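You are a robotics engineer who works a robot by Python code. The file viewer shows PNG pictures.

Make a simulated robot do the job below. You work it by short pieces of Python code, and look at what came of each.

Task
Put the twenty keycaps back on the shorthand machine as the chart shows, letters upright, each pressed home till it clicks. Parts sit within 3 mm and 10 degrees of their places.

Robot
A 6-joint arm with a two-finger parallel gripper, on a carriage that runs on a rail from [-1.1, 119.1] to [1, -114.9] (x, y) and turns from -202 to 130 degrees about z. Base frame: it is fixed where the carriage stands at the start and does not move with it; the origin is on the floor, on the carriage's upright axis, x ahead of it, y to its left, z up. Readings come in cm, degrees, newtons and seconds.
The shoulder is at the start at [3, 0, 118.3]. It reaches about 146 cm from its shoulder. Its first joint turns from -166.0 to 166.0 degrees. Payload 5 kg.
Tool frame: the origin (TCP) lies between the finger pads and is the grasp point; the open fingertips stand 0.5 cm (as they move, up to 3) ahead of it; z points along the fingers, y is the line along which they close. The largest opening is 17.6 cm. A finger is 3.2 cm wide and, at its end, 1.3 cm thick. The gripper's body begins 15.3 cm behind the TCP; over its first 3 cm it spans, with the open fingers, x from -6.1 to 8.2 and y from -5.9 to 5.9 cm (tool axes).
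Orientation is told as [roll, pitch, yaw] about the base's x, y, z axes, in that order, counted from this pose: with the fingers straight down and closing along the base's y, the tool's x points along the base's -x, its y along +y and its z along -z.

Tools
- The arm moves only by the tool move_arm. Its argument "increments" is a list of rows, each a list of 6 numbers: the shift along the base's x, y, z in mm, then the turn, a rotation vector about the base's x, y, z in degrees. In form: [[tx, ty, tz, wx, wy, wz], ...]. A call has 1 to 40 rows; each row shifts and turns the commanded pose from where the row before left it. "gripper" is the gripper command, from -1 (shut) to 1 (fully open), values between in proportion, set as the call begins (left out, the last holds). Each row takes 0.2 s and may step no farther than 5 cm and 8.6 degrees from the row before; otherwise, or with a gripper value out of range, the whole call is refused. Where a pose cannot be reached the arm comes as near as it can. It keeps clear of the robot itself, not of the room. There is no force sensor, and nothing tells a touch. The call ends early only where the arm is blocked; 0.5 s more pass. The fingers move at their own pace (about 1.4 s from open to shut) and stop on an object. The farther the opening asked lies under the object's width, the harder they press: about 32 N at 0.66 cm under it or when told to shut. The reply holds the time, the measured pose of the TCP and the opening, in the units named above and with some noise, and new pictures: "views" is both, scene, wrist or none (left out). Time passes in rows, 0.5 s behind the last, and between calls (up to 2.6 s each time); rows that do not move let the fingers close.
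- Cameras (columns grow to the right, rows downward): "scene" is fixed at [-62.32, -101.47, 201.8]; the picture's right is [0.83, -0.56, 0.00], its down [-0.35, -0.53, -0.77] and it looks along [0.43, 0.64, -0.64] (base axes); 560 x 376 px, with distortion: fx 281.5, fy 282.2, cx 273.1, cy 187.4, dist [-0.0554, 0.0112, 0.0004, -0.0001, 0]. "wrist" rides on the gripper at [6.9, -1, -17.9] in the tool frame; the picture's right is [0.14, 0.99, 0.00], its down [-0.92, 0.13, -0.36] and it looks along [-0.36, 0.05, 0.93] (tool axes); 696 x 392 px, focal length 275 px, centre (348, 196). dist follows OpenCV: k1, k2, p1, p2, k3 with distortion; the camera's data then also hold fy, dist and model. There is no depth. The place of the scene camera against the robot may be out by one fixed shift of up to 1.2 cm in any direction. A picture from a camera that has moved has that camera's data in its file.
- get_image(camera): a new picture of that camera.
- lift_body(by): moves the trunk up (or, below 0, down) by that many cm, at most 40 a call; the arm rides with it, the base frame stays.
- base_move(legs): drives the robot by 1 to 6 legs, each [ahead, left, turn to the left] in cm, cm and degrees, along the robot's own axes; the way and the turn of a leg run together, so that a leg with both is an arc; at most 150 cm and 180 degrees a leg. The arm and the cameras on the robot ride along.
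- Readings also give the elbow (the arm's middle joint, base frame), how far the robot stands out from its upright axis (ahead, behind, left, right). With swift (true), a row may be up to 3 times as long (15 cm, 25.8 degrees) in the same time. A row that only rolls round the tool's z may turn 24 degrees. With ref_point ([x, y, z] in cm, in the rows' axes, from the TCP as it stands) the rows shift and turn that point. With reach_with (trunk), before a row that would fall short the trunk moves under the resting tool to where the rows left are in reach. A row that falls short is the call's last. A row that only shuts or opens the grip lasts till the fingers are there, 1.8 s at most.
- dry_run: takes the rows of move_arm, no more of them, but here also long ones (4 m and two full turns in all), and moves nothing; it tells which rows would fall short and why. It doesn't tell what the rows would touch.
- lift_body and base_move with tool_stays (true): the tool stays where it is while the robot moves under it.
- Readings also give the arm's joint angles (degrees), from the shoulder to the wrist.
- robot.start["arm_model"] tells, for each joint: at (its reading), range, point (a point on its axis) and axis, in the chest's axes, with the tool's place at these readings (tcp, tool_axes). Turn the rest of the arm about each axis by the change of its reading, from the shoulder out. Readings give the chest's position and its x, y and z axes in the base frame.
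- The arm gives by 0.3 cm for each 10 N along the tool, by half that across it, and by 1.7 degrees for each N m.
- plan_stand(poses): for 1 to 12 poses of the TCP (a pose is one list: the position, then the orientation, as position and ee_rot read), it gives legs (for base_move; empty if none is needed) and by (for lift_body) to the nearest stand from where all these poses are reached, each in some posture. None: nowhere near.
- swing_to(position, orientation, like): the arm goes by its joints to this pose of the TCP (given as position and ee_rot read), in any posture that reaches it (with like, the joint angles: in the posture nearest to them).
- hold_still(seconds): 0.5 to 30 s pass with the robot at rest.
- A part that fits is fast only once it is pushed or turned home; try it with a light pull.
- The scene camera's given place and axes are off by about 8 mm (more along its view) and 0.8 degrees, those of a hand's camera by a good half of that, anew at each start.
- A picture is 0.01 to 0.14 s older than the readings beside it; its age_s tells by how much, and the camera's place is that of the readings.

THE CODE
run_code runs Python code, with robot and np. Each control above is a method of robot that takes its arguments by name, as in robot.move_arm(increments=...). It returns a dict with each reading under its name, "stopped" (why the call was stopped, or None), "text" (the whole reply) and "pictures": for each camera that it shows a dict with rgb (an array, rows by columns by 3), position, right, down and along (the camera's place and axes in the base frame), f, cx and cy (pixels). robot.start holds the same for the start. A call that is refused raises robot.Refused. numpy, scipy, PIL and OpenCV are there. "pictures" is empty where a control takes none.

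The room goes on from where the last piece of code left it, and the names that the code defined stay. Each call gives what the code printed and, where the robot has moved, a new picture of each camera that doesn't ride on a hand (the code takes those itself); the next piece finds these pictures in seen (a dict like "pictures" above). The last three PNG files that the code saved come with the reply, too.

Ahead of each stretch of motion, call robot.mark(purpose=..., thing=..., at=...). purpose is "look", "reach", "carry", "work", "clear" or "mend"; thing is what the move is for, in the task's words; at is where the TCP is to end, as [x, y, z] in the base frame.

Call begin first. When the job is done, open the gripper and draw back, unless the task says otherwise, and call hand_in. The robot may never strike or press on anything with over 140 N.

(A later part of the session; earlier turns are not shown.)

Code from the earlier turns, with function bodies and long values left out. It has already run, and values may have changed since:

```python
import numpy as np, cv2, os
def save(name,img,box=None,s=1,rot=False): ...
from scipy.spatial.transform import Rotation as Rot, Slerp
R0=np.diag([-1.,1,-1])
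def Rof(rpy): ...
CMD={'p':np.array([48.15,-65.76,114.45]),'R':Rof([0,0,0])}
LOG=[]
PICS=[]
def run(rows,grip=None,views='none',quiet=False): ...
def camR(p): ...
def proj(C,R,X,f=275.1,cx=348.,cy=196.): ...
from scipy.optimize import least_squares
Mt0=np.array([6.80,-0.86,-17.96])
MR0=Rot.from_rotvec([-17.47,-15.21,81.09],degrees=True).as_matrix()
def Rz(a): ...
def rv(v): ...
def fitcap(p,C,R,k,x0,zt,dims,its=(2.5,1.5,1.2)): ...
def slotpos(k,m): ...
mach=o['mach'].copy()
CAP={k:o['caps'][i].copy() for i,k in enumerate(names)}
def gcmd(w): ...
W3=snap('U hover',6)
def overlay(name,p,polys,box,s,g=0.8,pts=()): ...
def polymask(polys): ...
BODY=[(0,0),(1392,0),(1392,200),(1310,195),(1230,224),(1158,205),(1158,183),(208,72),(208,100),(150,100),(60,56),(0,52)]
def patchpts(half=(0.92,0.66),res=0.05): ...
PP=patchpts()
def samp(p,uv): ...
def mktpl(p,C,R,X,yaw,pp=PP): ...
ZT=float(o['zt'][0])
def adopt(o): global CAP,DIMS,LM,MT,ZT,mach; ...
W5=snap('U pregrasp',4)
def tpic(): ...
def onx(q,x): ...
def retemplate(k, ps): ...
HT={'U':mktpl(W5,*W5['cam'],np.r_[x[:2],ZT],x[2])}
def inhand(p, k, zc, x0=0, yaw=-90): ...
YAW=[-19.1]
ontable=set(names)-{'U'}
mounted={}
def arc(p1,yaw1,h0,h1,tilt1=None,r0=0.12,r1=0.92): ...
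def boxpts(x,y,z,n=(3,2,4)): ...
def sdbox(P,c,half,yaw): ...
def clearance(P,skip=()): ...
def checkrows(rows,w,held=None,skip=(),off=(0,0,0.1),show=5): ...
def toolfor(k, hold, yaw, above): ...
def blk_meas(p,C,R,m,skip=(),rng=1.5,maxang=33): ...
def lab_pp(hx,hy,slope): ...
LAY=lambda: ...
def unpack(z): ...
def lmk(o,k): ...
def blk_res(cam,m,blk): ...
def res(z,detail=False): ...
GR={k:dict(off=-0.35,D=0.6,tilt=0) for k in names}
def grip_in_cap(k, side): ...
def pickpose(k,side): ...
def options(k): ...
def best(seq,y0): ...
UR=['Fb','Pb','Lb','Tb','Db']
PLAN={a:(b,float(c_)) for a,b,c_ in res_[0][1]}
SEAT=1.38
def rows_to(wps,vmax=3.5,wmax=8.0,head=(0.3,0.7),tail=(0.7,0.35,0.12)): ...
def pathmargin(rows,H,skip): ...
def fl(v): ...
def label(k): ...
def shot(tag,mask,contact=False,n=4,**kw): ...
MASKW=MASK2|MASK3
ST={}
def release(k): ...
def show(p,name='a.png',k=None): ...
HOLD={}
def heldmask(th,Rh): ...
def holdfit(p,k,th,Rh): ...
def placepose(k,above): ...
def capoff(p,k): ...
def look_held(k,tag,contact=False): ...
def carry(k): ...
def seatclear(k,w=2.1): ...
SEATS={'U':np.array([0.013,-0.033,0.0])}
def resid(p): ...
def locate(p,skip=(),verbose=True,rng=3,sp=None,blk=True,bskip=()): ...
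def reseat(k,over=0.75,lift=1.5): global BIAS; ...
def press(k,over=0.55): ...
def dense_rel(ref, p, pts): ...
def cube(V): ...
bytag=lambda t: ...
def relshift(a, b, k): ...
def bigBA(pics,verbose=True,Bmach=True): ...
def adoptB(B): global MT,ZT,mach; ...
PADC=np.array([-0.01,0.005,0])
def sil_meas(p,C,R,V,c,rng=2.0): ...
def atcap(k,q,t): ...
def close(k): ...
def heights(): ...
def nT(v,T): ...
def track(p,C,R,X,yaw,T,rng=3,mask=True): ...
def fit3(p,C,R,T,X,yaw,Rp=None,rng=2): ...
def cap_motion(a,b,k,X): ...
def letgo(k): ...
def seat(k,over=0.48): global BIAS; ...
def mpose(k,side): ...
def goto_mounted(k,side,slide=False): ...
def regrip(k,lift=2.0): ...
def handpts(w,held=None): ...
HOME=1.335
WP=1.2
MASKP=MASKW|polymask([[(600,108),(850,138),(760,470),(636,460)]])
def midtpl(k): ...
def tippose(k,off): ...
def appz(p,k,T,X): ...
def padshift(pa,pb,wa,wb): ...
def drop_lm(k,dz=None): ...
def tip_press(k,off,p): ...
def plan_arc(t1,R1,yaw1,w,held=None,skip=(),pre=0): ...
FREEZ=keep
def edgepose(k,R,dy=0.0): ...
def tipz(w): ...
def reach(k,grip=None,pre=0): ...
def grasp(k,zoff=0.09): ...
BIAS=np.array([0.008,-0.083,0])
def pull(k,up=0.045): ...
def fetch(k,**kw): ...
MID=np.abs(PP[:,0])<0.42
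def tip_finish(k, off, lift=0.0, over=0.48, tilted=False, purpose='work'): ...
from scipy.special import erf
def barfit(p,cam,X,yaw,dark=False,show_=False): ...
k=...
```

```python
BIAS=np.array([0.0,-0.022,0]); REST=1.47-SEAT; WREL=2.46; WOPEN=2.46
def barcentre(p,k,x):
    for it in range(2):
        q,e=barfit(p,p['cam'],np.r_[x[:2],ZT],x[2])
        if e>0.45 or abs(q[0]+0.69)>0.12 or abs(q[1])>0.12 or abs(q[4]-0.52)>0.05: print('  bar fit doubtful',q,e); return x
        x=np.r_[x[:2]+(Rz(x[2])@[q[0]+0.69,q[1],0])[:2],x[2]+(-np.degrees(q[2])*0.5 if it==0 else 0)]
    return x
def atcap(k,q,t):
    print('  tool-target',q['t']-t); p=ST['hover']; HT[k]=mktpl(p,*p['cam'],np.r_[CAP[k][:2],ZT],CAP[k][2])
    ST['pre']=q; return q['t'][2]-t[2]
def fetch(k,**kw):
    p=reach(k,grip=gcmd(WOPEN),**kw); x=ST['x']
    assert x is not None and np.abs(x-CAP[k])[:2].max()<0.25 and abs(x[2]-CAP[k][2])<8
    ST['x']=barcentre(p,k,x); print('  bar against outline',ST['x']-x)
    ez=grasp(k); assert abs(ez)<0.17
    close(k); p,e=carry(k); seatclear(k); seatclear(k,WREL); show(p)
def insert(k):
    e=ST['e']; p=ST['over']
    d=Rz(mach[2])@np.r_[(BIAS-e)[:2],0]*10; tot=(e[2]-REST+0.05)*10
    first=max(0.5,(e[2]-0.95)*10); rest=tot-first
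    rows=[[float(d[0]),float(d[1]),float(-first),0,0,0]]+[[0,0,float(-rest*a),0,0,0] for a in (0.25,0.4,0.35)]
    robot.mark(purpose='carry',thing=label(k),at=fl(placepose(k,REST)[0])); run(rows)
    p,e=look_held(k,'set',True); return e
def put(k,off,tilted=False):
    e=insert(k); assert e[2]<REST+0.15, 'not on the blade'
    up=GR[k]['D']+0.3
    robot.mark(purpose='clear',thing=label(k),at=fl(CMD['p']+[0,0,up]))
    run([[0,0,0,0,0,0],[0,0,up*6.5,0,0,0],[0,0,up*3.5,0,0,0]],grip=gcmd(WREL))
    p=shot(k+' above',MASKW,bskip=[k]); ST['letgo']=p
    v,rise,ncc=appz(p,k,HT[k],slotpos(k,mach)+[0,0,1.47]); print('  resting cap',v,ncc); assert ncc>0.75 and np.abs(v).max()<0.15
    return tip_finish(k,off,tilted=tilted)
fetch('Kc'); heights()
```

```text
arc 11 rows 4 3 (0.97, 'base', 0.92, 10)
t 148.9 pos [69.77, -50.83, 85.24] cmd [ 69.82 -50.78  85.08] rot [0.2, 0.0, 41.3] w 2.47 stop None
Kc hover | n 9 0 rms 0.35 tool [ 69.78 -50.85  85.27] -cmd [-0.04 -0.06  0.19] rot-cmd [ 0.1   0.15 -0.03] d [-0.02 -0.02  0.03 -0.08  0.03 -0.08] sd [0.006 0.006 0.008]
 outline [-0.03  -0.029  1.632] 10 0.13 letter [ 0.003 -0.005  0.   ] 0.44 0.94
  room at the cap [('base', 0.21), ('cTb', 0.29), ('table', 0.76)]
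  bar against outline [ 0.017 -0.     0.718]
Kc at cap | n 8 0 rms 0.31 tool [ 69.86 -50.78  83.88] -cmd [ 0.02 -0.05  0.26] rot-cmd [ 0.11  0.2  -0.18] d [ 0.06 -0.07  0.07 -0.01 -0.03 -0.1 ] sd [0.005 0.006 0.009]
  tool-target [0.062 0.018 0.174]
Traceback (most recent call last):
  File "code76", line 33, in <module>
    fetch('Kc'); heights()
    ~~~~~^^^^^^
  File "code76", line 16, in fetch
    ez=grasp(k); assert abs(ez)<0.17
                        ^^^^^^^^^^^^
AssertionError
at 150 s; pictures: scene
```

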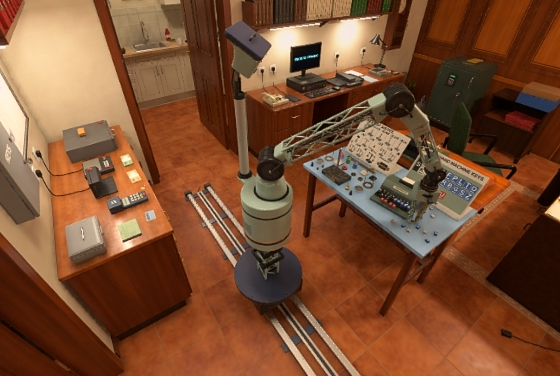

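```python
q=shot('Kc at cap',MASKW); show(q,k='Kc')
print([(p['tag'],round(float(p['t'][2]-p['cmd'][2]),2)) for p in PICS if 't' in p and not p.get('contact')][20:])
print([(l['clock'],l['chest position'][2]) for l in LOG[-12:]])
```

```text
Kc at cap | n 8 0 rms 0.30 tool [ 69.86 -50.78  83.88] -cmd [ 0.02 -0.05  0.26] rot-cmd [ 0.11  0.2  -0.18] d [ 0.06 -0.07  0.07 -0.01 -0.03 -0.1 ] sd [0.005 0.006 0.009]
[('A over', 0.06), ('A over', 0.06), ('Rb hover', 0.03), ('Rb at cap', 0.15), ('Rb held', 0.05), ('Rb over', 0.1), ('Rb let go', 0.09), ('Bb hover', 0.09), ('Bb at cap', 0.12), ('Bb held', 0.1), ('Bb over', 0.09), ('Gb hover', 0.15), ('Gb at cap', 0.1), ('Gb held', 0.07), ('Gb over', 0.01), ('Gb let go', 0.12), ('Sb hover', 0.21), ('Sb at cap', 0.12), ('Sb held', 0.12), ('Sb over', 0.17), ('Sb let go', 0.15), ('U hover2', 0.13), ('U at cap2', 0.56), ('U hover3', 0.13), ('E tip hover', 0.14), ('O tip hover', 0.1), ('Bb hover2', 0.16), ('Bb at cap2', 0.11), ('Bb over', 0.12), ('Bb let go2', 0.17), ('Bb tip off', 0.17), ('Zb hover', 0.19), ('Zb at cap', 0.18), ('Zb held', 0.18), ('Zb over', 0.1), ('Zb over', 0.14), ('Zb let go', 0.25), ('Zb above', 0.18), ('Zb tip off', 0.2), ('Kc hover', 0.19), ('Kc at cap', 0.26), ('Kc at cap', 0.26)]
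[(135.8, 118.3), (137.1, 118.31), (138.8, 118.3), (139.6, 118.3), (140.8, 118.34), (141.7, 118.29), (143.3, 118.3), (144.1, 118.3), (145.4, 118.31), (146.4, 118.3), (148.9, 118.3), (149.7, 118.3)]
at 150 s; pictures: a.png
```

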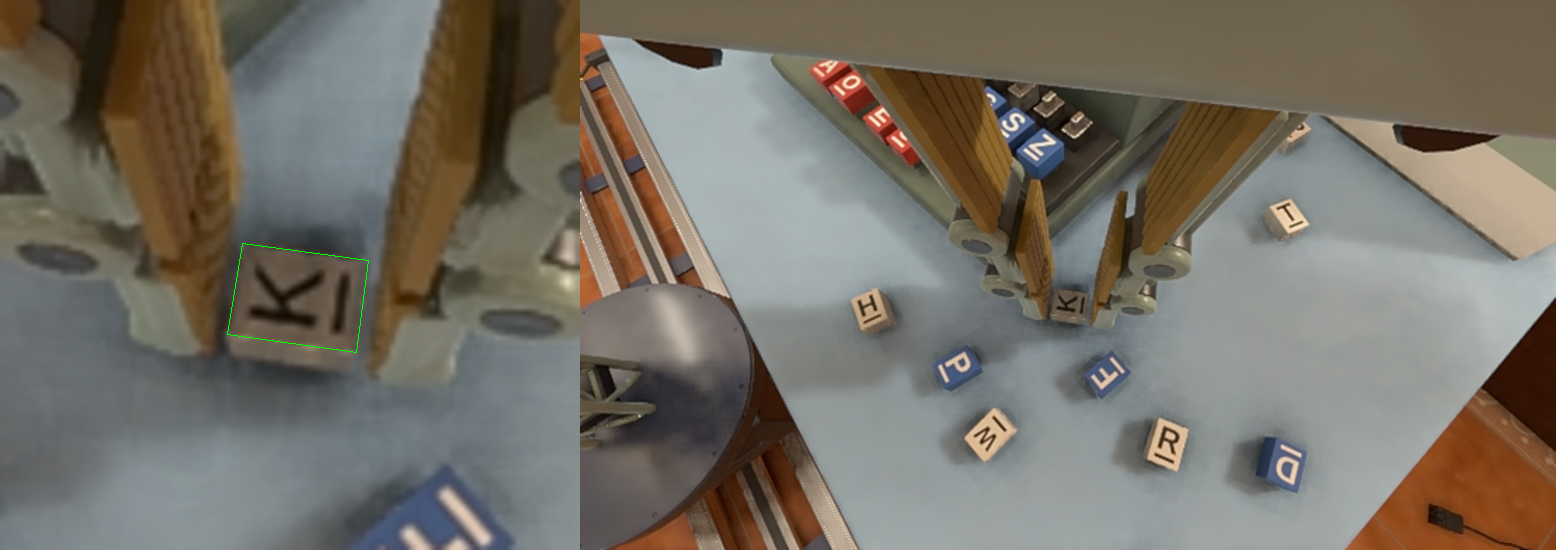

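```python
ZOFF=np.array([0,0,0.18])
def toolprior(p):
    R=camR(p)@MR0.T; Rr=Rof(p['read']['ee_rot'])
    Rm=rv(0.4*Rot.from_matrix(Rr@R.T).as_rotvec(degrees=True))@R
    t1=np.array(p['position'])-Rm@Mt0; t2=np.array(p['read']['position']); t3=p['cmd']+ZOFF-[0,0,0.02]
    return ((t1+t2)/2 if p.get('contact') else (t1+t2+t3)/3),Rm
def upd_zoff(p,w=0.35):
    if p['sd'][2]<0.025 and abs(Rot.from_matrix(p['R']@R0).as_euler('xyz',degrees=True)[:2]).max()<3:
        ZOFF[2]=(1-w)*ZOFF[2]+w*np.clip(p['t'][2]-p['cmd'][2],ZOFF[2]-0.1,ZOFF[2]+0.1)
def grasp(k):
    side,_=PLAN[k]; p=ST['hover']; CAP[k]=ST['x'].copy()
    t,R=pickpose(k,side); t=t-R@PADC
    dp=t-p['t']; YAW[0]=CAP[k][2]+90*side+360*round((YAW[0]-CAP[k][2]-90*side)/360)
    dp[2]=0.5*dp[2]+0.5*(t[2]-ZOFF[2]-CMD['p'][2])-0.01
    p1=CMD['p']+dp
    rows=rows_to([(p1-[0,0,dp[2]*0.6],R),(p1,R)],vmax=1.2,head=(0.8,),tail=(0.5,0.12))
    robot.mark(purpose='reach',thing=label(k),at=fl(t)); run(rows,quiet=True)
    q=shot(k+' at cap',MASKW); return atcap(k,q,t)
k='Kc'; run([[0,0,-1.3,0,0,0]]); close(k); upd_zoff(ST['held']); p,e=carry(k); seatclear(k); seatclear(k,WREL); show(p); heights()
```

```text
t 150.2 pos [69.82, -50.68, 83.71] cmd [ 69.84 -50.73  83.49] rot [0.2, 0.1, 43.6] w 2.47 stop None
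t 151.0 pos [69.82, -50.67, 83.74] cmd [ 69.84 -50.73  83.49] rot [0.2, 0.1, 43.6] w 2.12 stop None
  in hand shift [-0.001 -0.014] yaw -0.6 ncc 0.88
  hold [0.443 0.024 2.639] dz on closing -0.245 -cmd [ 0.016 -0.049  0.149] n 8 sdz 0.008
arc 20 rows 8 3 (0.36, 'mZb', 1.36, 4)
t 155.4 pos [70.19, -26.91, 89.51] cmd [ 70.16 -26.85  89.35] rot [0.0, 0.1, -80.9] w 2.12 stop None
Kc over | n 5 0 rms 0.40 tool [ 70.25 -26.82  89.51] -cmd [0.09 0.03 0.17] rot-cmd [ 0.13 -0.04  0.37] d [ 0.08  0.02  0.    0.01 -0.01 -0.07] sd [0.011 0.013 0.034]
  in hand shift [ 0.005 -0.002] yaw -0.8 ncc 0.89
  cap off its seat [0.098 0.023 1.35 ]
  room at the seat [('sTc', 0.16), ('sPc', 0.16), ('S', 0.3), ('sWc', 0.66)]
  room at the seat [('sTc', -0.0), ('sPc', 0.01), ('S', 0.3), ('sWc', 0.83)]
mO [-0.011 -0.038  1.363] n 21 spread 75 max res 0.02
mA [-0.015 -0.016  1.37 ] n 40 spread 69 max res 0.03
mRb [0.004 0.013 1.347] n 35 spread 72 max res 0.01
mGb [-0.028 -0.005  1.338] n 16 spread 71 max res 0.02
mSb [-0.008 -0.002  1.353] n 2 spread 69 max res 0.01
mBb [-0.024 -0.002  1.352] n 9 spread 72 max res 0.01
at 155 s; pictures: scene, a.png
```

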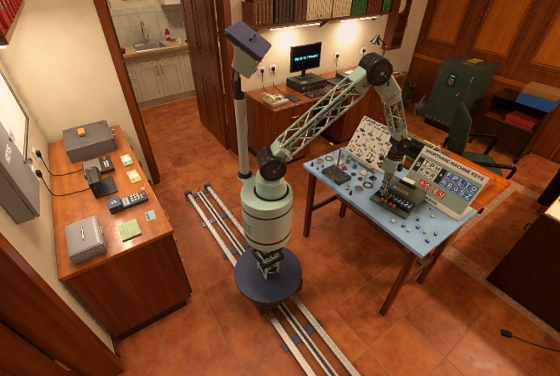

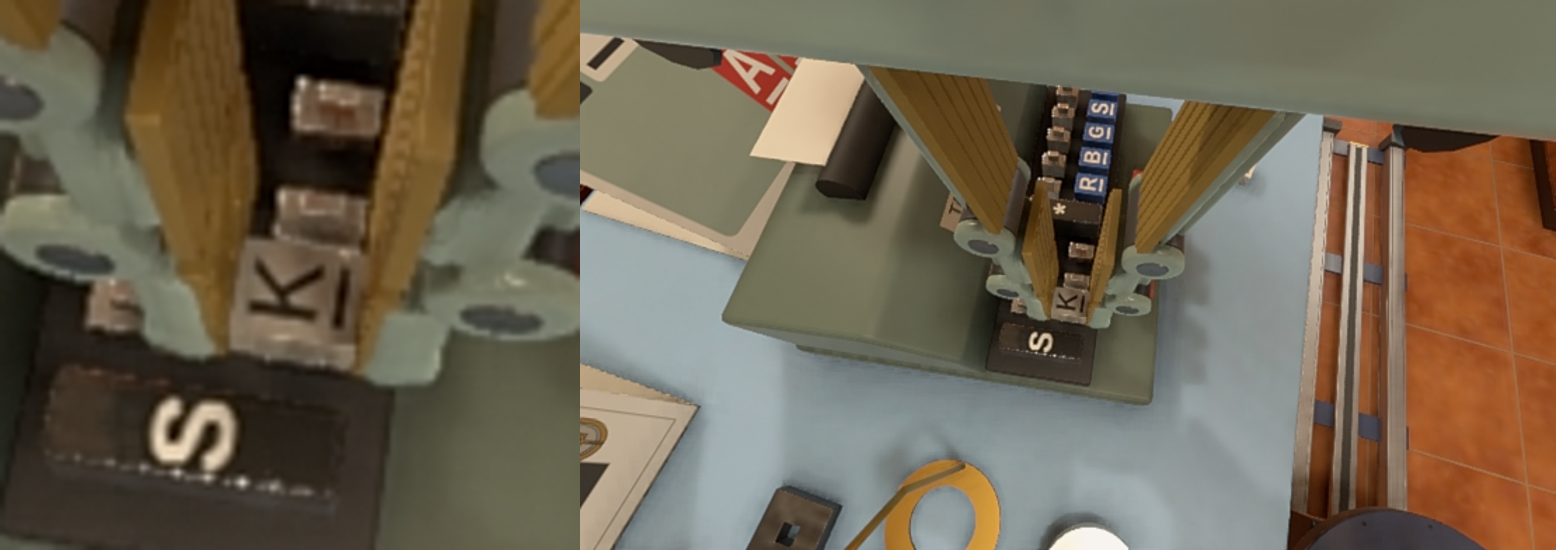

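```python
def tip_finish(k,off,lift=0.0,over=0.48,tilted=False,purpose='work'):
    R=CMD['R'].copy(); p=ST['letgo']; fz=ZOFF[2]
    t=edgepose(k,R,off) if tilted else slotpos(k,mach)+Rz(mach[2])@[0,off,HOME+tipz(1.23)]
    d=(t-p['t'])*10; dz=(t[2]-fz-over-CMD['p'][2])*10
    cl=clearance(handpts(1.23)@R.T+t,skip=[k]); print('  room pressing',[(a_,round(float(b_),2)) for a_,b_ in sorted(cl.items(),key=lambda x:x[1])[:3]],'shift mm',d[:2]); assert min(cl.values())>0.08
    robot.mark(purpose=purpose,thing=label(k),at=fl(t))
    rows=[[0,0,0,0,0,0]] if np.hypot(*d[:2])<3 else [[float(d[0]*0.6),float(d[1]*0.6),0,0,0,0],[0,0,0,0,0,0]]
    f=1.0 if len(rows)==1 else 0.4
    rows+=[[float(d[0]*f),float(d[1]*f),float(dz*0.2),0,0,0],[0,0,float(dz*0.4),0,0,0],[0,0,float(dz*0.4),0,0,0],[0,0,0,0,0,0]]
    run(rows,grip=gcmd(WP))
    a=shot(k+' tip pressed',MASKP,True,bskip=[k]); X=slotpos(k,mach)+[0,0,HOME]
    T=mktpl(a,*a['cam'],X,mach[2],PP[MID]); print('  tips over home level %.3f'%(a['t'][2]-t[2]))
    robot.mark(purpose='clear',thing=label(k),at=fl(t+[0,0,0.9]))
    run([[0,0,6,0,0,0],[0,0,6,0,0,0],[0,0,2,0,0,0]])
    b=shot(k+' tip off',MASKP,bskip=[k]); v,rise,ncc=appz(b,k,T,X); v2,_,ncc2=appz(b,k,midtpl(k),X)
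    print('  after lifting: apparent rise',rise,ncc,'| letter off centre',v2,ncc2); ST['tipoff']=b
    ok=rise<0.07 and a['t'][2]-t[2]<0.08
    mounted[k]=True
    if ok: LM['m'+k]={'X':X+Rz(mach[2])@np.r_[v2,0],'yaw':mach[2],'T':HT[k]}
    print('HOME' if ok else 'CHECK',k); return ok
ZOFF[2]=0.16
ok=put('Kc',-0.45); show(ST['tipoff'])
```

```text
t 156.5 pos [69.97, -27.01, 88.22] cmd [ 70.07 -26.91  88.04] rot [0.1, 0.1, -80.9] w 2.12 stop None
Kc set | n 4 0 rms 0.28 tool [ 70.12 -26.9   88.23] -cmd [0.05 0.01 0.19] rot-cmd [ 0.13 -0.15  0.36] d [ 0.12  0.03  0.03  0.   -0.01 -0.05] sd [0.012 0.012 0.04 ]
  in hand shift [0.001 0.001] yaw -0.8 ncc 0.89
  cap off its seat [-0.029 -0.033  0.065]
t 158.0 pos [70.12, -26.95, 88.94] cmd [ 70.07 -26.91  88.8 ] rot [0.3, 0.0, -81.4] w 2.48 stop None
Kc above | n 5 0 rms 0.37 tool [ 70.05 -26.87  88.94] -cmd [-0.02  0.04  0.15] rot-cmd [ 0.11 -0.23 -0.12] d [-0.01  0.06  0.02 -0.01 -0.   -0.05] sd [0.011 0.012 0.033]
  resting cap [-0.03  -0.018] 0.92
  room pressing [('S', 0.31), ('sTc', 0.72), ('sPc', 0.72)] shift mm [1.329 0.12 ]
t 159.3 pos [70.29, -26.88, 88.55] cmd [ 70.2  -26.9   87.94] rot [0.3, 0.1, -81.4] w 1.19 stop None
Kc tip pressed | n 1 0 rms 0.03 tool [ 70.22 -26.83  88.57] -cmd [0.02 0.07 0.63] rot-cmd [ 0.17 -0.19 -0.08] d [-0.   -0.05  0.01 -0.   -0.   -0.  ] sd [0.021 0.023 0.116]
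  tips over home level -0.007
t 160.4 pos [70.2, -26.98, 89.43] cmd [ 70.2  -26.9   89.34] rot [0.3, 0.0, -81.4] w 1.19 stop None
Kc tip off | n 1 0 rms 0.02 tool [ 70.2  -26.89  89.47] -cmd [-0.01  0.01  0.13] rot-cmd [ 0.11 -0.18 -0.1 ] d [ 0.01  0.01  0.    0.   -0.   -0.  ] sd [0.016 0.016 0.068]
  after lifting: apparent rise -0.022 0.97 | letter off centre [-0.002  0.   ] 0.96
HOME Kc
at 160 s; pictures: scene, a.png
```

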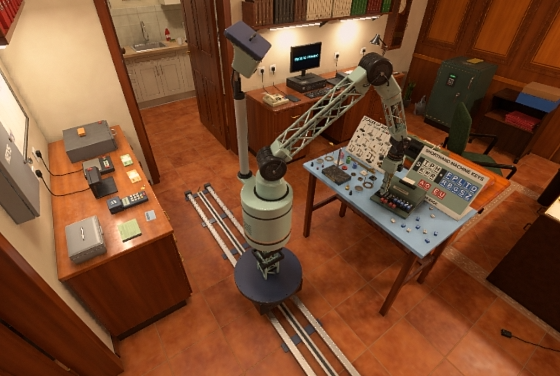

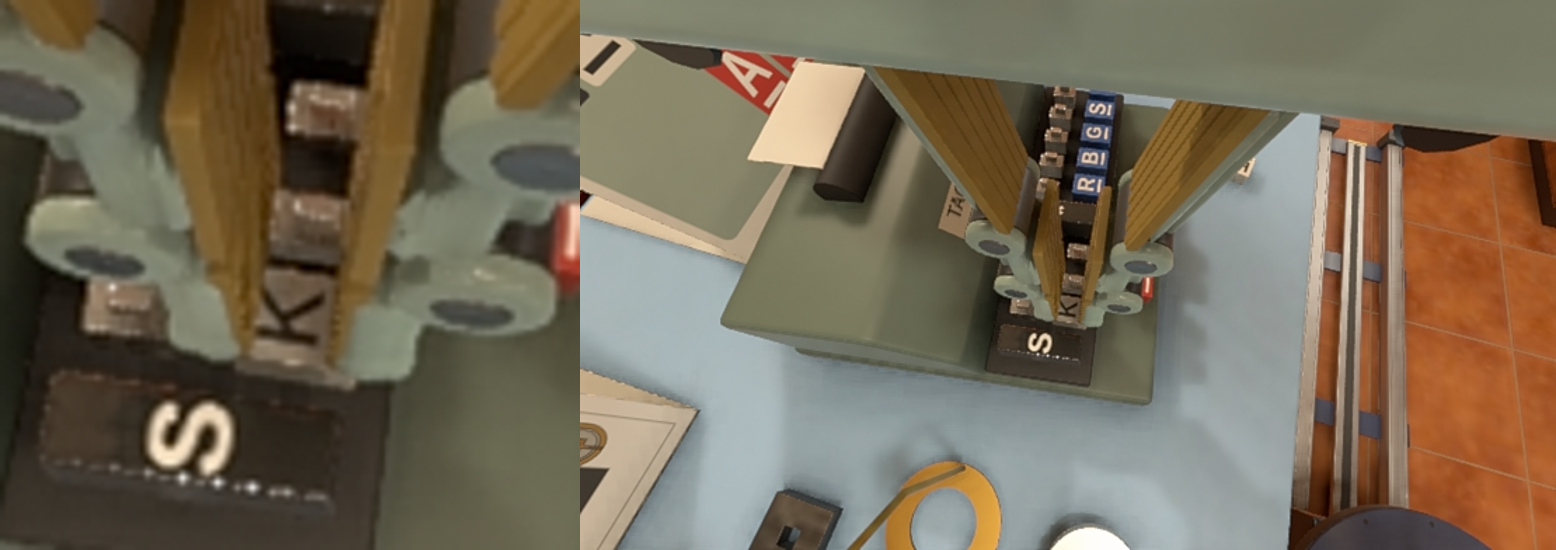

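```python
FL1=[(410,88),(622,110),(652,228),(664,236),(686,258),(697,392),(685,460),(646,456),(640,430),(586,419),(590,376),(545,350),(548,290)]
FR1=[(820,136),(1022,158),(858,333),(853,386),(810,408),(810,446),(748,452),(745,470),(707,467),(714,383),(736,263),(762,255),(785,210)]
MASKP=polymask([BODY,FL1,FR1])
fetch('Rc'); upd_zoff(ST['held']); heights()
```

```text
arc 13 rows 4 3 (0.38, 'mZb', 1.38, 6)
t 163.5 pos [68.38, -59.65, 85.21] cmd [ 68.57 -59.6   85.01] rot [-0.1, 0.0, -61.0] w 2.48 stop None
Rc hover | n 7 0 rms 0.42 tool [ 68.51 -59.67  85.25] -cmd [-0.06 -0.07  0.25] rot-cmd [-0.09  0.07 -0.  ] d [ 0.03  0.01  0.08  0.01  0.03 -0.08] sd [0.007 0.007 0.018]
 outline [-0.026 -0.003  0.417] 10 0.16 letter [-0.009 -0.005  0.   ] 0.64 0.94
  room at the cap [('table', 0.76), ('cFb', 0.87), ('cLb', 2.26)]
  bar against outline [ 0.005 -0.007 -0.079]
Rc at cap | n 6 0 rms 0.46 tool [ 68.54 -59.56  83.73] -cmd [-0.06 -0.02  0.24] rot-cmd [-0.16  0.04  0.17] d [-0.01  0.05  0.07 -0.03 -0.06 -0.02] sd [0.006 0.006 0.018]
  tool-target [-0.003  0.052  0.027]
t 165.1 pos [68.56, -59.67, 83.63] cmd [ 68.6  -59.54  83.49] rot [-0.2, 0.0, -60.5] w 2.06 stop None
  in hand shift [ 0.033 -0.002] yaw -0.5 ncc 0.95
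  hold [-0.48   0.024  2.747] dz on closing 0.009 -cmd [-0.069 -0.015  0.25 ] n 6 sdz 0.018
arc 13 rows 4 5 (0.28, 'cFb', 1.28, 1)
t 168.1 pos [70.54, -30.47, 89.53] cmd [ 70.7  -30.38  89.46] rot [0.0, 0.3, -81.0] w 2.06 stop None
Rc over | n 9 16 rms 0.36 tool [ 70.62 -30.37  89.64] -cmd [-0.08  0.01  0.18] rot-cmd [0.15 0.07 0.3 ] d [ 0.06  0.02  0.05 -0.06  0.03 -0.02] sd [0.009 0.009 0.025]
  in hand shift [-0.003 -0.002] yaw -0.8 ncc 0.91
  cap off its seat [-0.083  0.028  1.368]
  room at the seat [('sHc', 0.2), ('sPc', 0.2), ('star', 0.33), ('sWc', 0.71)]
  room at the seat [('sHc', 0.03), ('sPc', 0.03), ('star', 0.33), ('sWc', 0.87)]
mO [-0.011 -0.038  1.363] n 21 spread 75 max res 0.02
mA [-0.015 -0.016  1.37 ] n 41 spread 69 max res 0.03
mRb [0.004 0.013 1.348] n 38 spread 73 max res 0.01
mGb [-0.027 -0.006  1.341] n 19 spread 72 max res 0.02
mSb [-0.005 -0.002  1.353] n 4 spread 70 max res 0.01
mBb [-0.021  0.001  1.348] n 12 spread 73 max res 0.01
mZb [ 0.013 -0.07   1.343] n 6 spread 75 max res 0.01
at 168 s; pictures: scene, a.png
```

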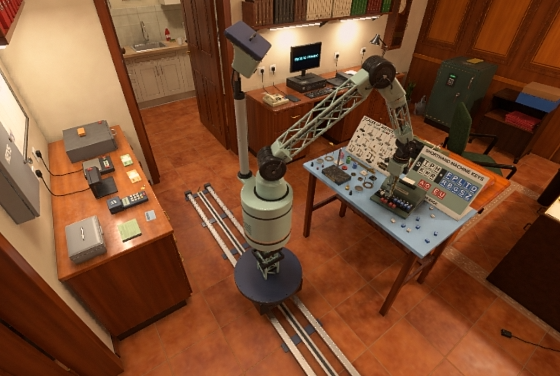

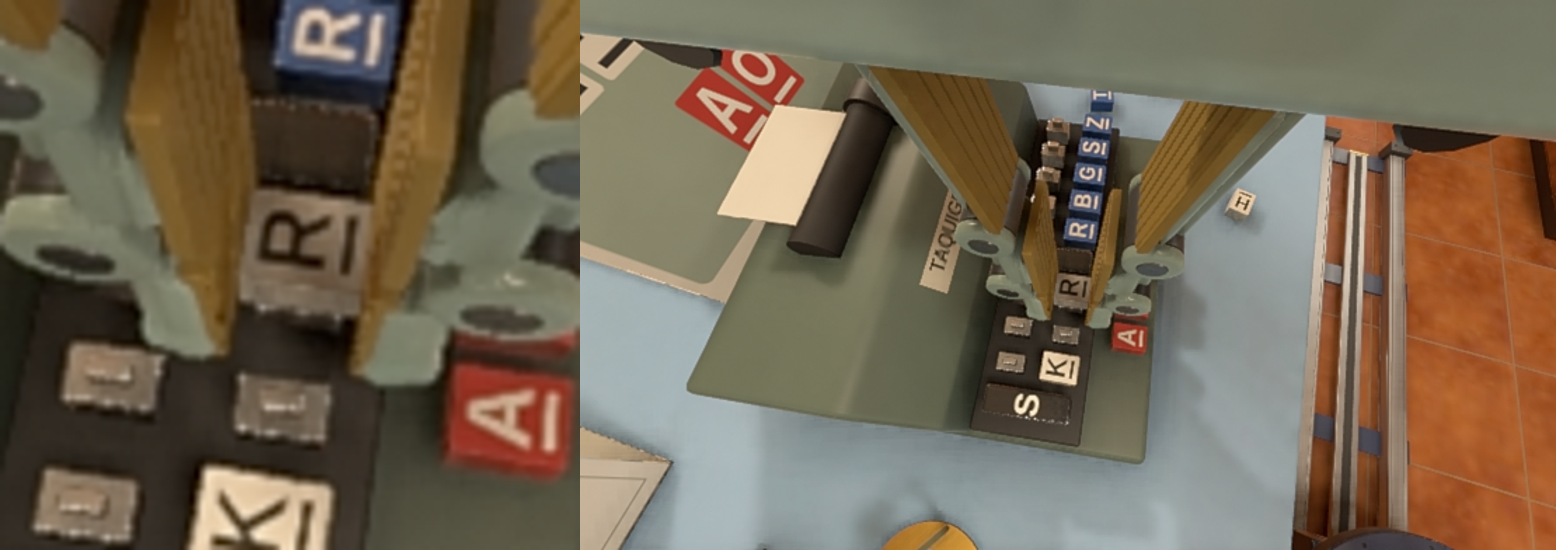

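```python
def lean(R): return np.r_[-R[:2,2],0]*0.47
def toolprior(p):
    R=camR(p)@MR0.T; Rr=Rof(p['read']['ee_rot'])
    Rm=rv(0.4*Rot.from_matrix(Rr@R.T).as_rotvec(degrees=True))@R
    t1=np.array(p['position'])-Rm@Mt0; t2=np.array(p['read']['position']); t3=p['cmd']+ZOFF-[0,0,0.04]
    return ((t1+t2)/2 if p.get('contact') else (t1+t2+t3)/3)+lean(Rm)+[0.02,0,0.03],Rm
def reach(k,grip=None,pre=0):
    side,yk=PLAN[k]; t,R=pickpose(k,side); t=t-R@PADC
    yk=CAP[k][2]+90*side+360*round((yk-CAP[k][2]-90*side)/360)
    rows=plan_arc(t+[0,0,GR[k]['D']+1.0]-ZOFF-lean(R),R,yk,WOPEN,pre=pre)
    robot.mark(purpose='reach',thing=label(k),at=fl(t)); run(rows,grip=grip); YAW[0]=yk
    p=shot(k+' hover',MASKW); ST['hover']=p
    x,m,e=fitcap(p,*p['cam'],k,CAP[k],ZT,DIMS,(2,1.3,1.0))
    X,y,ncc=fit3(p,*p['cam'],LM[k]['T'],LM[k]['X'],LM[k]['yaw'])
    print(' outline',None if x is None else x-CAP[k],len(m),round(e,2),'letter',X-LM[k]['X'],round(y-LM[k]['yaw'],2),round(ncc,2))
    ST['x']=x
    d=clearance(handpts(WOPEN)@R.T+t,skip=[k]); print('  room at the cap',[(a,round(float(b),2)) for a,b in sorted(d.items(),key=lambda x:x[1])[:3]])
    return p
def carry(k):
    side,_=PLAN[k]; t,R=placepose(k,1.35); yp=mach[2]+90*side
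    rows=plan_arc(t-ZOFF-lean(R),R,yp,2.1,HOLD[k])
    robot.mark(purpose='carry',thing=label(k),at=fl(placepose(k,0)[0])); run(rows); YAW[0]=yp
    return look_held(k,'over')
ok=put('Rc',0.45)
GR['Wc'].update(tilt=18,D=0.68,a=0.85,sg=-1)
t,R=grip_in_cap('Wc',1); t=Rz(mach[2])@t+slotpos('Wc',mach)+[0,0,1.47]; R=Rz(mach[2])@R
print([(a,round(float(b),2)) for a,b in sorted(clearance(handpts(WREL)@R.T+t,skip=['Wc']).items(),key=lambda x:x[1])[:4]])
```

```text
t 169.2 pos [70.71, -30.51, 88.39] cmd [ 70.79 -30.42  88.14] rot [0.0, 0.2, -81.0] w 2.06 stop None
Rc set | n 9 8 rms 0.38 tool [ 70.7  -30.41  88.39] -cmd [-0.1   0.    0.25] rot-cmd [0.08 0.11 0.32] d [-0.02  0.02 -0.08 -0.06  0.06 -0.03] sd [0.008 0.008 0.027]
  in hand shift [ 0. -0.] yaw -0.8 ncc 0.90
  cap off its seat [-0.019 -0.03   0.115]
t 170.7 pos [70.73, -30.32, 89.06] cmd [ 70.79 -30.42  88.9 ] rot [0.0, 0.2, -81.0] w 2.49 stop None
Rc above | n 6 8 rms 0.32 tool [ 70.78 -30.39  89.07] -cmd [-0.01  0.02  0.17] rot-cmd [ 0.13 -0.03  0.31] d [ 0.04 -0.01 -0.    0.   -0.01 -0.03] sd [0.009 0.009 0.027]
  resting cap [-0.004 -0.033] 0.97
  room pressing [('star', 0.3), ('sHc', 0.72), ('sPc', 0.72)] shift mm [-0.501 -0.113]
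t 172.3 pos [70.66, -30.39, 88.54] cmd [ 70.74 -30.43  87.9 ] rot [0.1, 0.0, -80.9] w 1.18 stop None
Rc tip pressed | n 8 8 rms 0.35 tool [ 70.7  -30.44  88.55] -cmd [-0.04 -0.02  0.65] rot-cmd [-0.05 -0.06  0.34] d [ 0.05 -0.13 -0.02 -0.08  0.03 -0.03] sd [0.009 0.007 0.019]
  tips over home level -0.024
t 173.3 pos [70.76, -30.48, 89.43] cmd [ 70.74 -30.43  89.3 ] rot [0.0, 0.1, -81.0] w 1.18 stop None
Rc tip off | n 7 8 rms 0.39 tool [ 70.75 -30.4   89.43] -cmd [0.01 0.02 0.13] rot-cmd [0.07 0.01 0.33] d [ 0.05 -0.02 -0.02 -0.04  0.01 -0.02] sd [0.009 0.008 0.019]
  after lifting: apparent rise 0.008 0.96 | letter off centre [ 0.003 -0.014] 0.94
HOME Rc
[('sPc', 0.03), ('mKc', 0.31), ('mRc', 0.46), ('sTc', 0.56)]
at 173 s; pictures: scene
```

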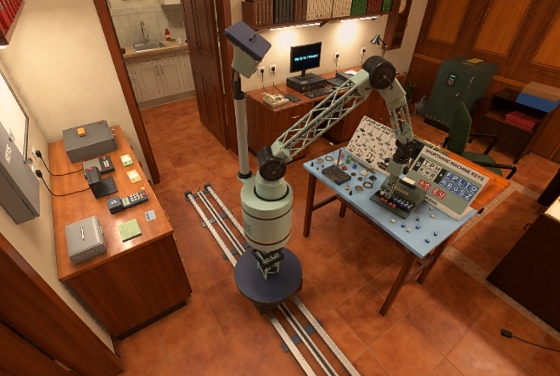

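```python
GR['Wc'].update(tilt=15,D=0.60,a=0.85,sg=-1); ZOFF[2]=0.18
fetch('Wc'); heights()
```

```text
arc 11 rows 4 3 (1.04, 'cWc', 0.99, 10)
t 175.9 pos [61.83, -53.74, 85.43] cmd [ 61.9  -53.91  85.29] rot [0.0, -14.8, -83.5] w 2.48 stop None
Wc hover | n 8 0 rms 1.05 tool [ 61.85 -53.67  85.42] -cmd [-0.05  0.24  0.13] rot-cmd [0.03 0.04 0.27] d [-0.05 -0.01 -0.03 -0.07  0.01 -0.1 ] sd [0.006 0.006 0.015]
 outline [-0.027  0.003  1.938] 10 0.15 letter [-0.008  0.     0.   ] 0.28 0.9
  room at the cap [('table', 0.62), ('cPb', 1.87), ('cFb', 2.76)]
  bar against outline [ 0.003 -0.021 -0.533]
Wc at cap | n 8 0 rms 1.18 tool [ 61.85 -53.87  83.87] -cmd [-0.07  0.18  0.17] rot-cmd [-0.02  0.09 -0.09] d [-0.03  0.02 -0.02 -0.07  0.01 -0.04] sd [0.006 0.005 0.014]
  tool-target [-0.018 -0.061  0.004]
t 177.5 pos [61.91, -54.07, 83.91] cmd [ 61.92 -54.05  83.71] rot [0.0, -15.0, -82.5] w 2.1 stop None
  in hand shift [-0.004  0.01 ] yaw -1.6 ncc 0.81
  hold [0.674 0.038 2.786] dz on closing -0.012 -cmd [-0.068  0.161  0.156] n 8 sdz 0.014
arc 27 rows 4 3 (0.33, 'mRc', 1.33, 24)
t 183.2 pos [70.46, -28.56, 89.65] cmd [ 70.49 -28.57  89.56] rot [0.1, -15.1, 98.5] w 2.1 stop None
Wc over | n 11 24 rms 0.56 tool [ 70.64 -28.65  89.64] -cmd [ 0.15 -0.08  0.08] rot-cmd [ 0.09 -0.   -0.16] d [ 0.04  0.04 -0.03  0.02 -0.06 -0.02] sd [0.007 0.008 0.015]
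  in hand shift [ 0.001 -0.013] yaw -1.1 ncc 0.85
  cap off its seat [0.14  0.018 1.248]
  room at the seat [('mKc', 0.14), ('sPc', 0.15), ('sTc', 0.44), ('mRc', 0.52)]
  room at the seat [('sPc', -0.03), ('mKc', 0.19), ('sTc', 0.36), ('mRc', 0.54)]
mU [ 0.01  -0.043  1.371] n 11 spread 42 max res 0.01
mE [ 0.005 -0.046  1.371] n 12 spread 43 max res 0.01
mO [-0.011 -0.037  1.363] n 22 spread 75 max res 0.02
mA [-0.015 -0.016  1.37 ] n 45 spread 69 max res 0.03
mRb [0.004 0.013 1.348] n 40 spread 73 max res 0.01
mGb [-0.026 -0.007  1.343] n 22 spread 72 max res 0.02
mSb [-0.004 -0.006  1.35 ] n 11 spread 70 max res 0.01
mBb [-0.02   0.002  1.348] n 15 spread 73 max res 0.01
mZb [ 0.016 -0.069  1.346] n 13 spread 77 max res 0.01
at 183 s; pictures: scene, a.png
```

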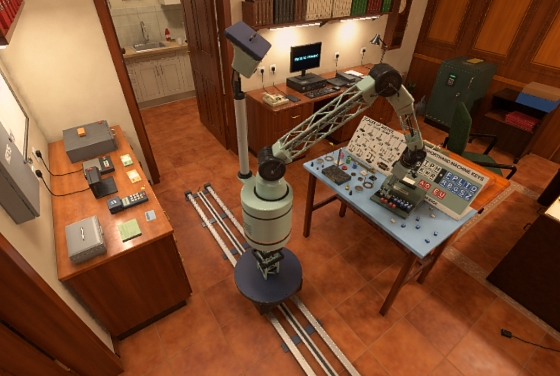

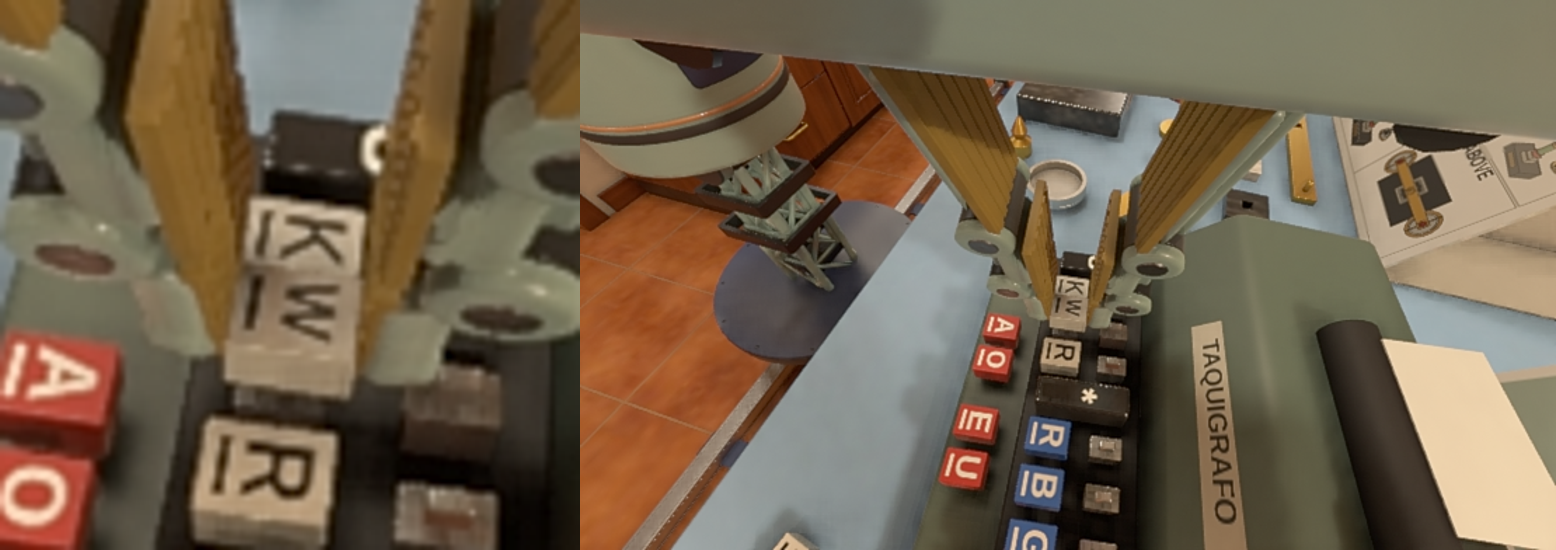

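```python
ok=put('Wc',-0.1,tilted=True); show(ST['tipoff'])
```

```text
t 184.4 pos [70.39, -28.56, 88.56] cmd [ 70.35 -28.63  88.35] rot [-0.2, -15.1, 99.0] w 2.1 stop None
Wc set | n 11 24 rms 0.65 tool [ 70.49 -28.72  88.53] -cmd [ 0.13 -0.08  0.18] rot-cmd [ 0.1  -0.2   0.28] d [-0.03  0.01 -0.03 -0.01 -0.1  -0.03] sd [0.006 0.008 0.014]
  in hand shift [ 0.    -0.001] yaw -1.1 ncc 0.85
  cap off its seat [-0.006 -0.031  0.142]
t 185.6 pos [70.38, -28.47, 89.47] cmd [ 70.35 -28.63  89.25] rot [-0.2, -15.0, 99.0] w 2.5 stop None
Wc above | n 10 24 rms 0.56 tool [ 70.49 -28.73  89.4 ] -cmd [ 0.13 -0.09  0.14] rot-cmd [ 0.09 -0.18  0.28] d [ 0.07 -0.04 -0.06 -0.   -0.04 -0.04] sd [0.007 0.008 0.015]
  resting cap [ 0.003 -0.022] 0.89
  room pressing [('mKc', 0.49), ('sPc', 0.72), ('sTc', 1.02)] shift mm [-1.295  7.33 ]
t 186.9 pos [70.28, -27.83, 88.89] cmd [ 70.22 -27.9   88.23] rot [-0.3, -15.0, 99.0] w 1.22 stop None
Wc tip pressed | n 10 24 rms 0.66 tool [ 70.31 -27.91  88.83] -cmd [ 0.08 -0.01  0.6 ] rot-cmd [ 0.01 -0.24  0.29] d [-0.03  0.07 -0.11  0.01 -0.07 -0.05] sd [0.007 0.009 0.017]
  tips over home level -0.056
t 187.8 pos [70.22, -27.78, 89.75] cmd [ 70.22 -27.9   89.63] rot [-0.2, -15.0, 99.0] w 1.22 stop None
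Wc tip off | n 10 24 rms 0.53 tool [ 70.37 -28.    89.75] -cmd [ 0.14 -0.1   0.12] rot-cmd [-0.01 -0.24  0.25] d [ 0.05 -0.03 -0.04 -0.02 -0.05  0.01] sd [0.007 0.009 0.017]
  after lifting: apparent rise 0.016 0.96 | letter off centre [0.014 0.01 ] 0.9
HOME Wc
at 188 s; pictures: scene, a.png
```

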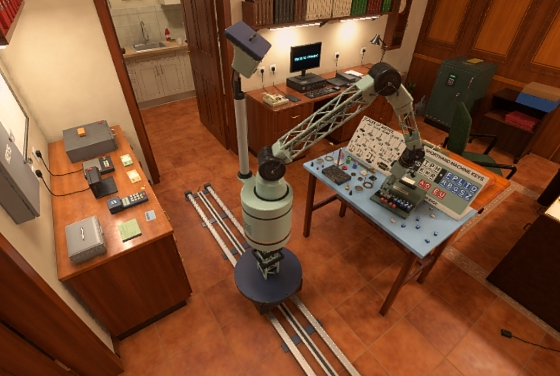

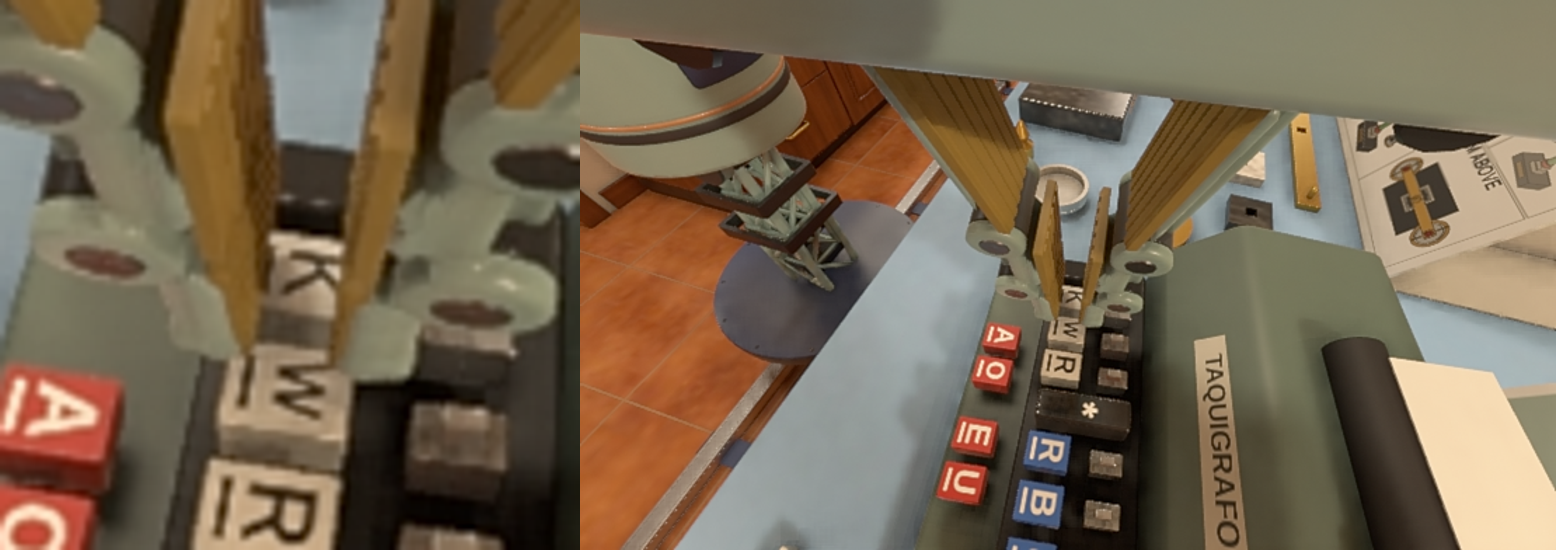

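```python
def mw(P): return np.array(P,float)@Rz(mach[2]).T+[mach[0],mach[1],0]
prof=lambda y:[[3.5,y,83],[4.26,y,86.1],[8.0,y,89.45]]
ims=[]
for p,box in ((bytag('Rb hover')[0],(450,210,640,380)),(W3,(470,230,660,392)),(bytag('Zb over')[0],(130,110,320,280)),(bytag('E hover')[0],(506,80,696,250))):
    polys=[]
    for y in (-13.1,):
        uv=proj(*p['cam'],mw(prof(y))); polys+=[uv[:2],uv[1:]]
    for x,z in ((4.26,86.1),(3.5,83)):
        for y0 in range(-12,11,3): polys.append(proj(*p['cam'],mw([[x,y0,z],[x,y0+1,z]])))
    im=overlay(None,p,polys,box,4,0.55); ims.append(np.pad(im,((0,680-im.shape[0]),(0,0),(0,0))))
save('a.png',np.vstack([np.hstack(ims[:2]),np.hstack(ims[2:])]))
```

```text
at 188 s; pictures: a.png
```

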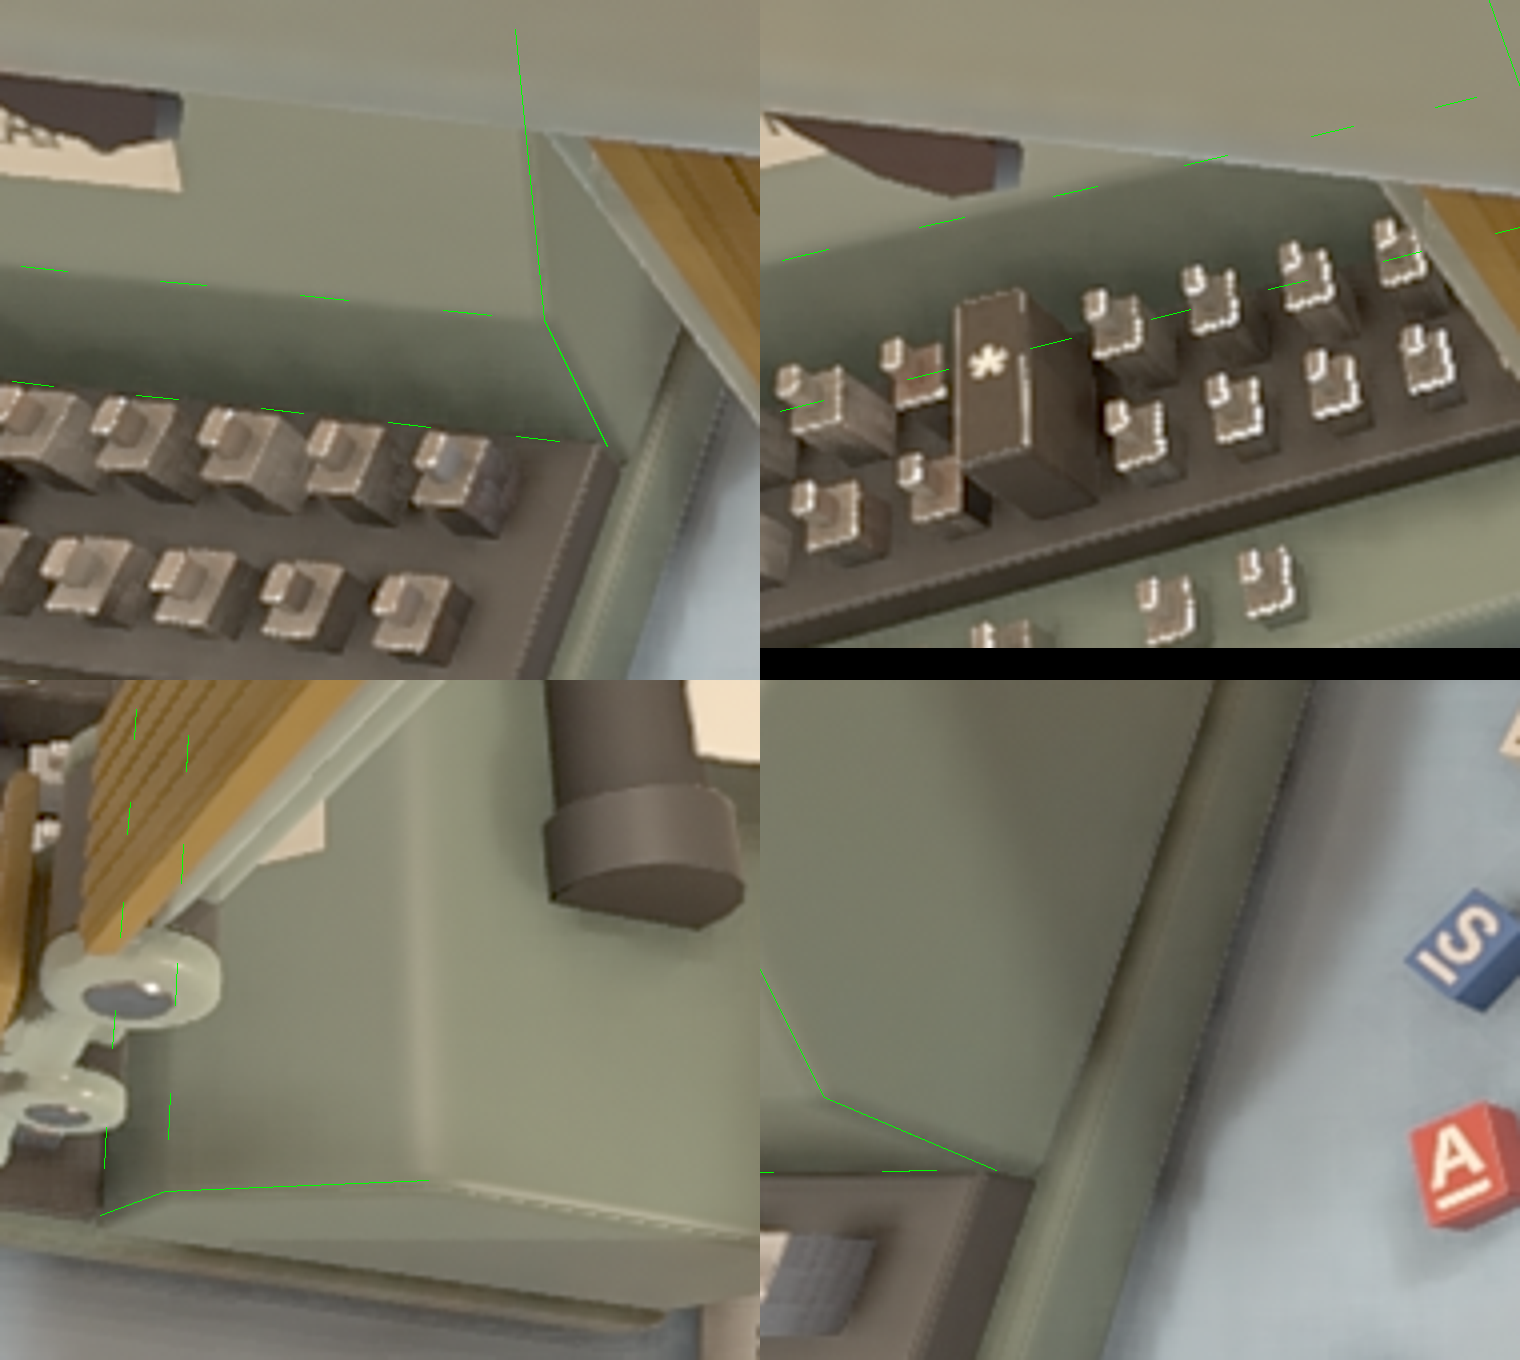

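```python
opts=[]
for ur in (UR,UR[::-1]):
    for ul in (['Tc','Pc','Hc'],['Hc','Pc','Tc']):
        for seq in (ur+ul,ul+ur): opts.append(best(seq,float(YAW[0])))
opts.sort(key=lambda x:x[0])
for c_,p_ in opts[:4]: print(round(c_,1),[(a,b,float(c)) for a,b,c in p_])
SEQ2=[a for a,b,c in opts[0][1]]
for a,b,c in opts[0][1]: PLAN[a]=(b,float(c))
OFF={}
for grp in (UR,['Tc','Pc','Hc']):
    s_=-1 if SEQ2.index(grp[0])<SEQ2.index(grp[-1]) else 1
    for k in grp: GR[k]=dict(off=0.42*s_,D=0.43,tilt=0); OFF[k]=0.45*s_
keep=set(ontable)
for k in SEQ2:
    t,R=pickpose(k,PLAN[k][0]); d=clearance(handpts(WOPEN)@R.T+t,skip=[k]); ontable.discard(k)
    print(k,GR[k],[(a,round(float(b),2)) for a,b in sorted(d.items(),key=lambda x:x[1])[:2]])
ontable|=keep
```

```text
191.6 [('Fb', -1, 91.7), ('Pb', -1, -96.6), ('Lb', 1, -18.8), ('Tb', 1, 106.6), ('Db', -1, 116.1), ('Tc', -1, -17.1), ('Pc', -1, -95.1), ('Hc', -1, -11.3)]
191.6 [('Fb', -1, 91.7), ('Pb', -1, -96.6), ('Lb', 1, -18.8), ('Tb', 1, 106.6), ('Db', -1, 116.1), ('Hc', -1, -11.3), ('Pc', -1, -95.1), ('Tc', -1, -17.1)]
191.6 [('Db', -1, 116.1), ('Tb', -1, -73.4), ('Lb', 1, -18.8), ('Pb', 1, 83.4), ('Fb', -1, 91.7), ('Tc', -1, -17.1), ('Pc', -1, -95.1), ('Hc', -1, -11.3)]
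191.6 [('Db', -1, 116.1), ('Tb', -1, -73.4), ('Lb', 1, -18.8), ('Pb', 1, 83.4), ('Fb', -1, 91.7), ('Hc', -1, -11.3), ('Pc', -1, -95.1), ('Tc', -1, -17.1)]
Fb {'off': -0.42, 'D': 0.43, 'tilt': 0} [('table', 0.79), ('cTb', 2.08)]
Pb {'off': -0.42, 'D': 0.43, 'tilt': 0} [('table', 0.79), ('base', 2.45)]
Lb {'off': -0.42, 'D': 0.43, 'tilt': 0} [('table', 0.79), ('cDb', 5.68)]
Tb {'off': -0.42, 'D': 0.43, 'tilt': 0} [('table', 0.79), ('base', 3.33)]
Db {'off': -0.42, 'D': 0.43, 'tilt': 0} [('table', 0.79), ('cTc', 9.38)]
Tc {'off': -0.42, 'D': 0.43, 'tilt': 0} [('table', 0.79), ('cPc', 2.29)]
Pc {'off': -0.42, 'D': 0.43, 'tilt': 0} [('table', 0.79), ('chart', 1.01)]
Hc {'off': -0.42, 'D': 0.43, 'tilt': 0} [('table', 0.79), ('base', 3.68)]
at 188 s; pictures: none, as the robot has not moved
```

```python
ZOFF[2]=0.17
fetch('Fb'); upd_zoff(ST['held'])
t,R=placepose('Fb',REST); print([(a,round(float(b),2)) for a,b in sorted(clearance(handpts(WREL)@R.T+t,skip=['Fb']).items(),key=lambda x:x[1])[:4]])
```

```text
arc 12 rows 4 3 (0.07, 'mZb', 1.07, 6)
t 190.6 pos [68.67, -54.94, 85.24] cmd [ 68.6  -54.98  85.  ] rot [0.0, -0.1, 92.0] w 2.5 stop None
Fb hover | n 4 0 rms 0.23 tool [ 68.65 -55.04  85.2 ] -cmd [ 0.05 -0.06  0.21] rot-cmd [0.11 0.01 0.18] d [-0.01 -0.08  0.02  0.02 -0.05 -0.12] sd [0.009 0.009 0.02 ]
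 outline [ 0.046 -0.038 -0.925] 10 0.3 letter [ 0.006 -0.01   0.   ] -0.16 0.95
  room at the cap [('table', 0.79), ('cTb', 2.08), ('cPb', 3.5)]
  bar against outline [-0.009  0.011  0.264]
Fb at cap | n 4 0 rms 0.14 tool [ 68.63 -54.98  83.65] -cmd [ 0.05 -0.03  0.11] rot-cmd [0.08 0.03 0.34] d [-0.05  0.01 -0.02  0.01 -0.   -0.08] sd [0.008 0.007 0.018]
  tool-target [-0.006  0.027 -0.085]
t 192.1 pos [68.6, -54.94, 83.69] cmd [ 68.59 -54.95  83.54] rot [0.0, 0.0, 91.5] w 2.06 stop None
  in hand shift [0.012 0.008] yaw 1.4 ncc 0.93
  hold [0.44  0.02  2.681] dz on closing 0.027 -cmd [ 0.05  -0.038  0.14 ] n 4 sdz 0.018
arc 26 rows 4 5 (0.16, 'mZb', 1.16, 11)
t 197.8 pos [74.56, -35.31, 89.89] cmd [ 74.49 -35.27  89.9 ] rot [-0.1, 0.1, -81.2] w 2.06 stop None
Fb over | n 13 32 rms 0.71 tool [ 74.53 -35.24  89.98] -cmd [0.04 0.03 0.08] rot-cmd [0.02 0.15 0.17] d [-0.02  0.04 -0.02 -0.09  0.02  0.03] sd [0.007 0.006 0.015]
  in hand shift [-0.005 -0.006] yaw 0.9 ncc 0.90
  cap off its seat [0.025 0.022 1.26 ]
  room at the seat [('mBb', 0.15), ('mRb', 0.15), ('hood', 0.17), ('star', 0.29)]
  room at the seat [('hood', 0.02), ('mBb', 0.12), ('mRb', 0.12), ('star', 0.28)]
[('hood', 0.04), ('mBb', 0.21), ('mRb', 0.21), ('star', 0.31)]
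at 198 s; pictures: scene, a.png
```

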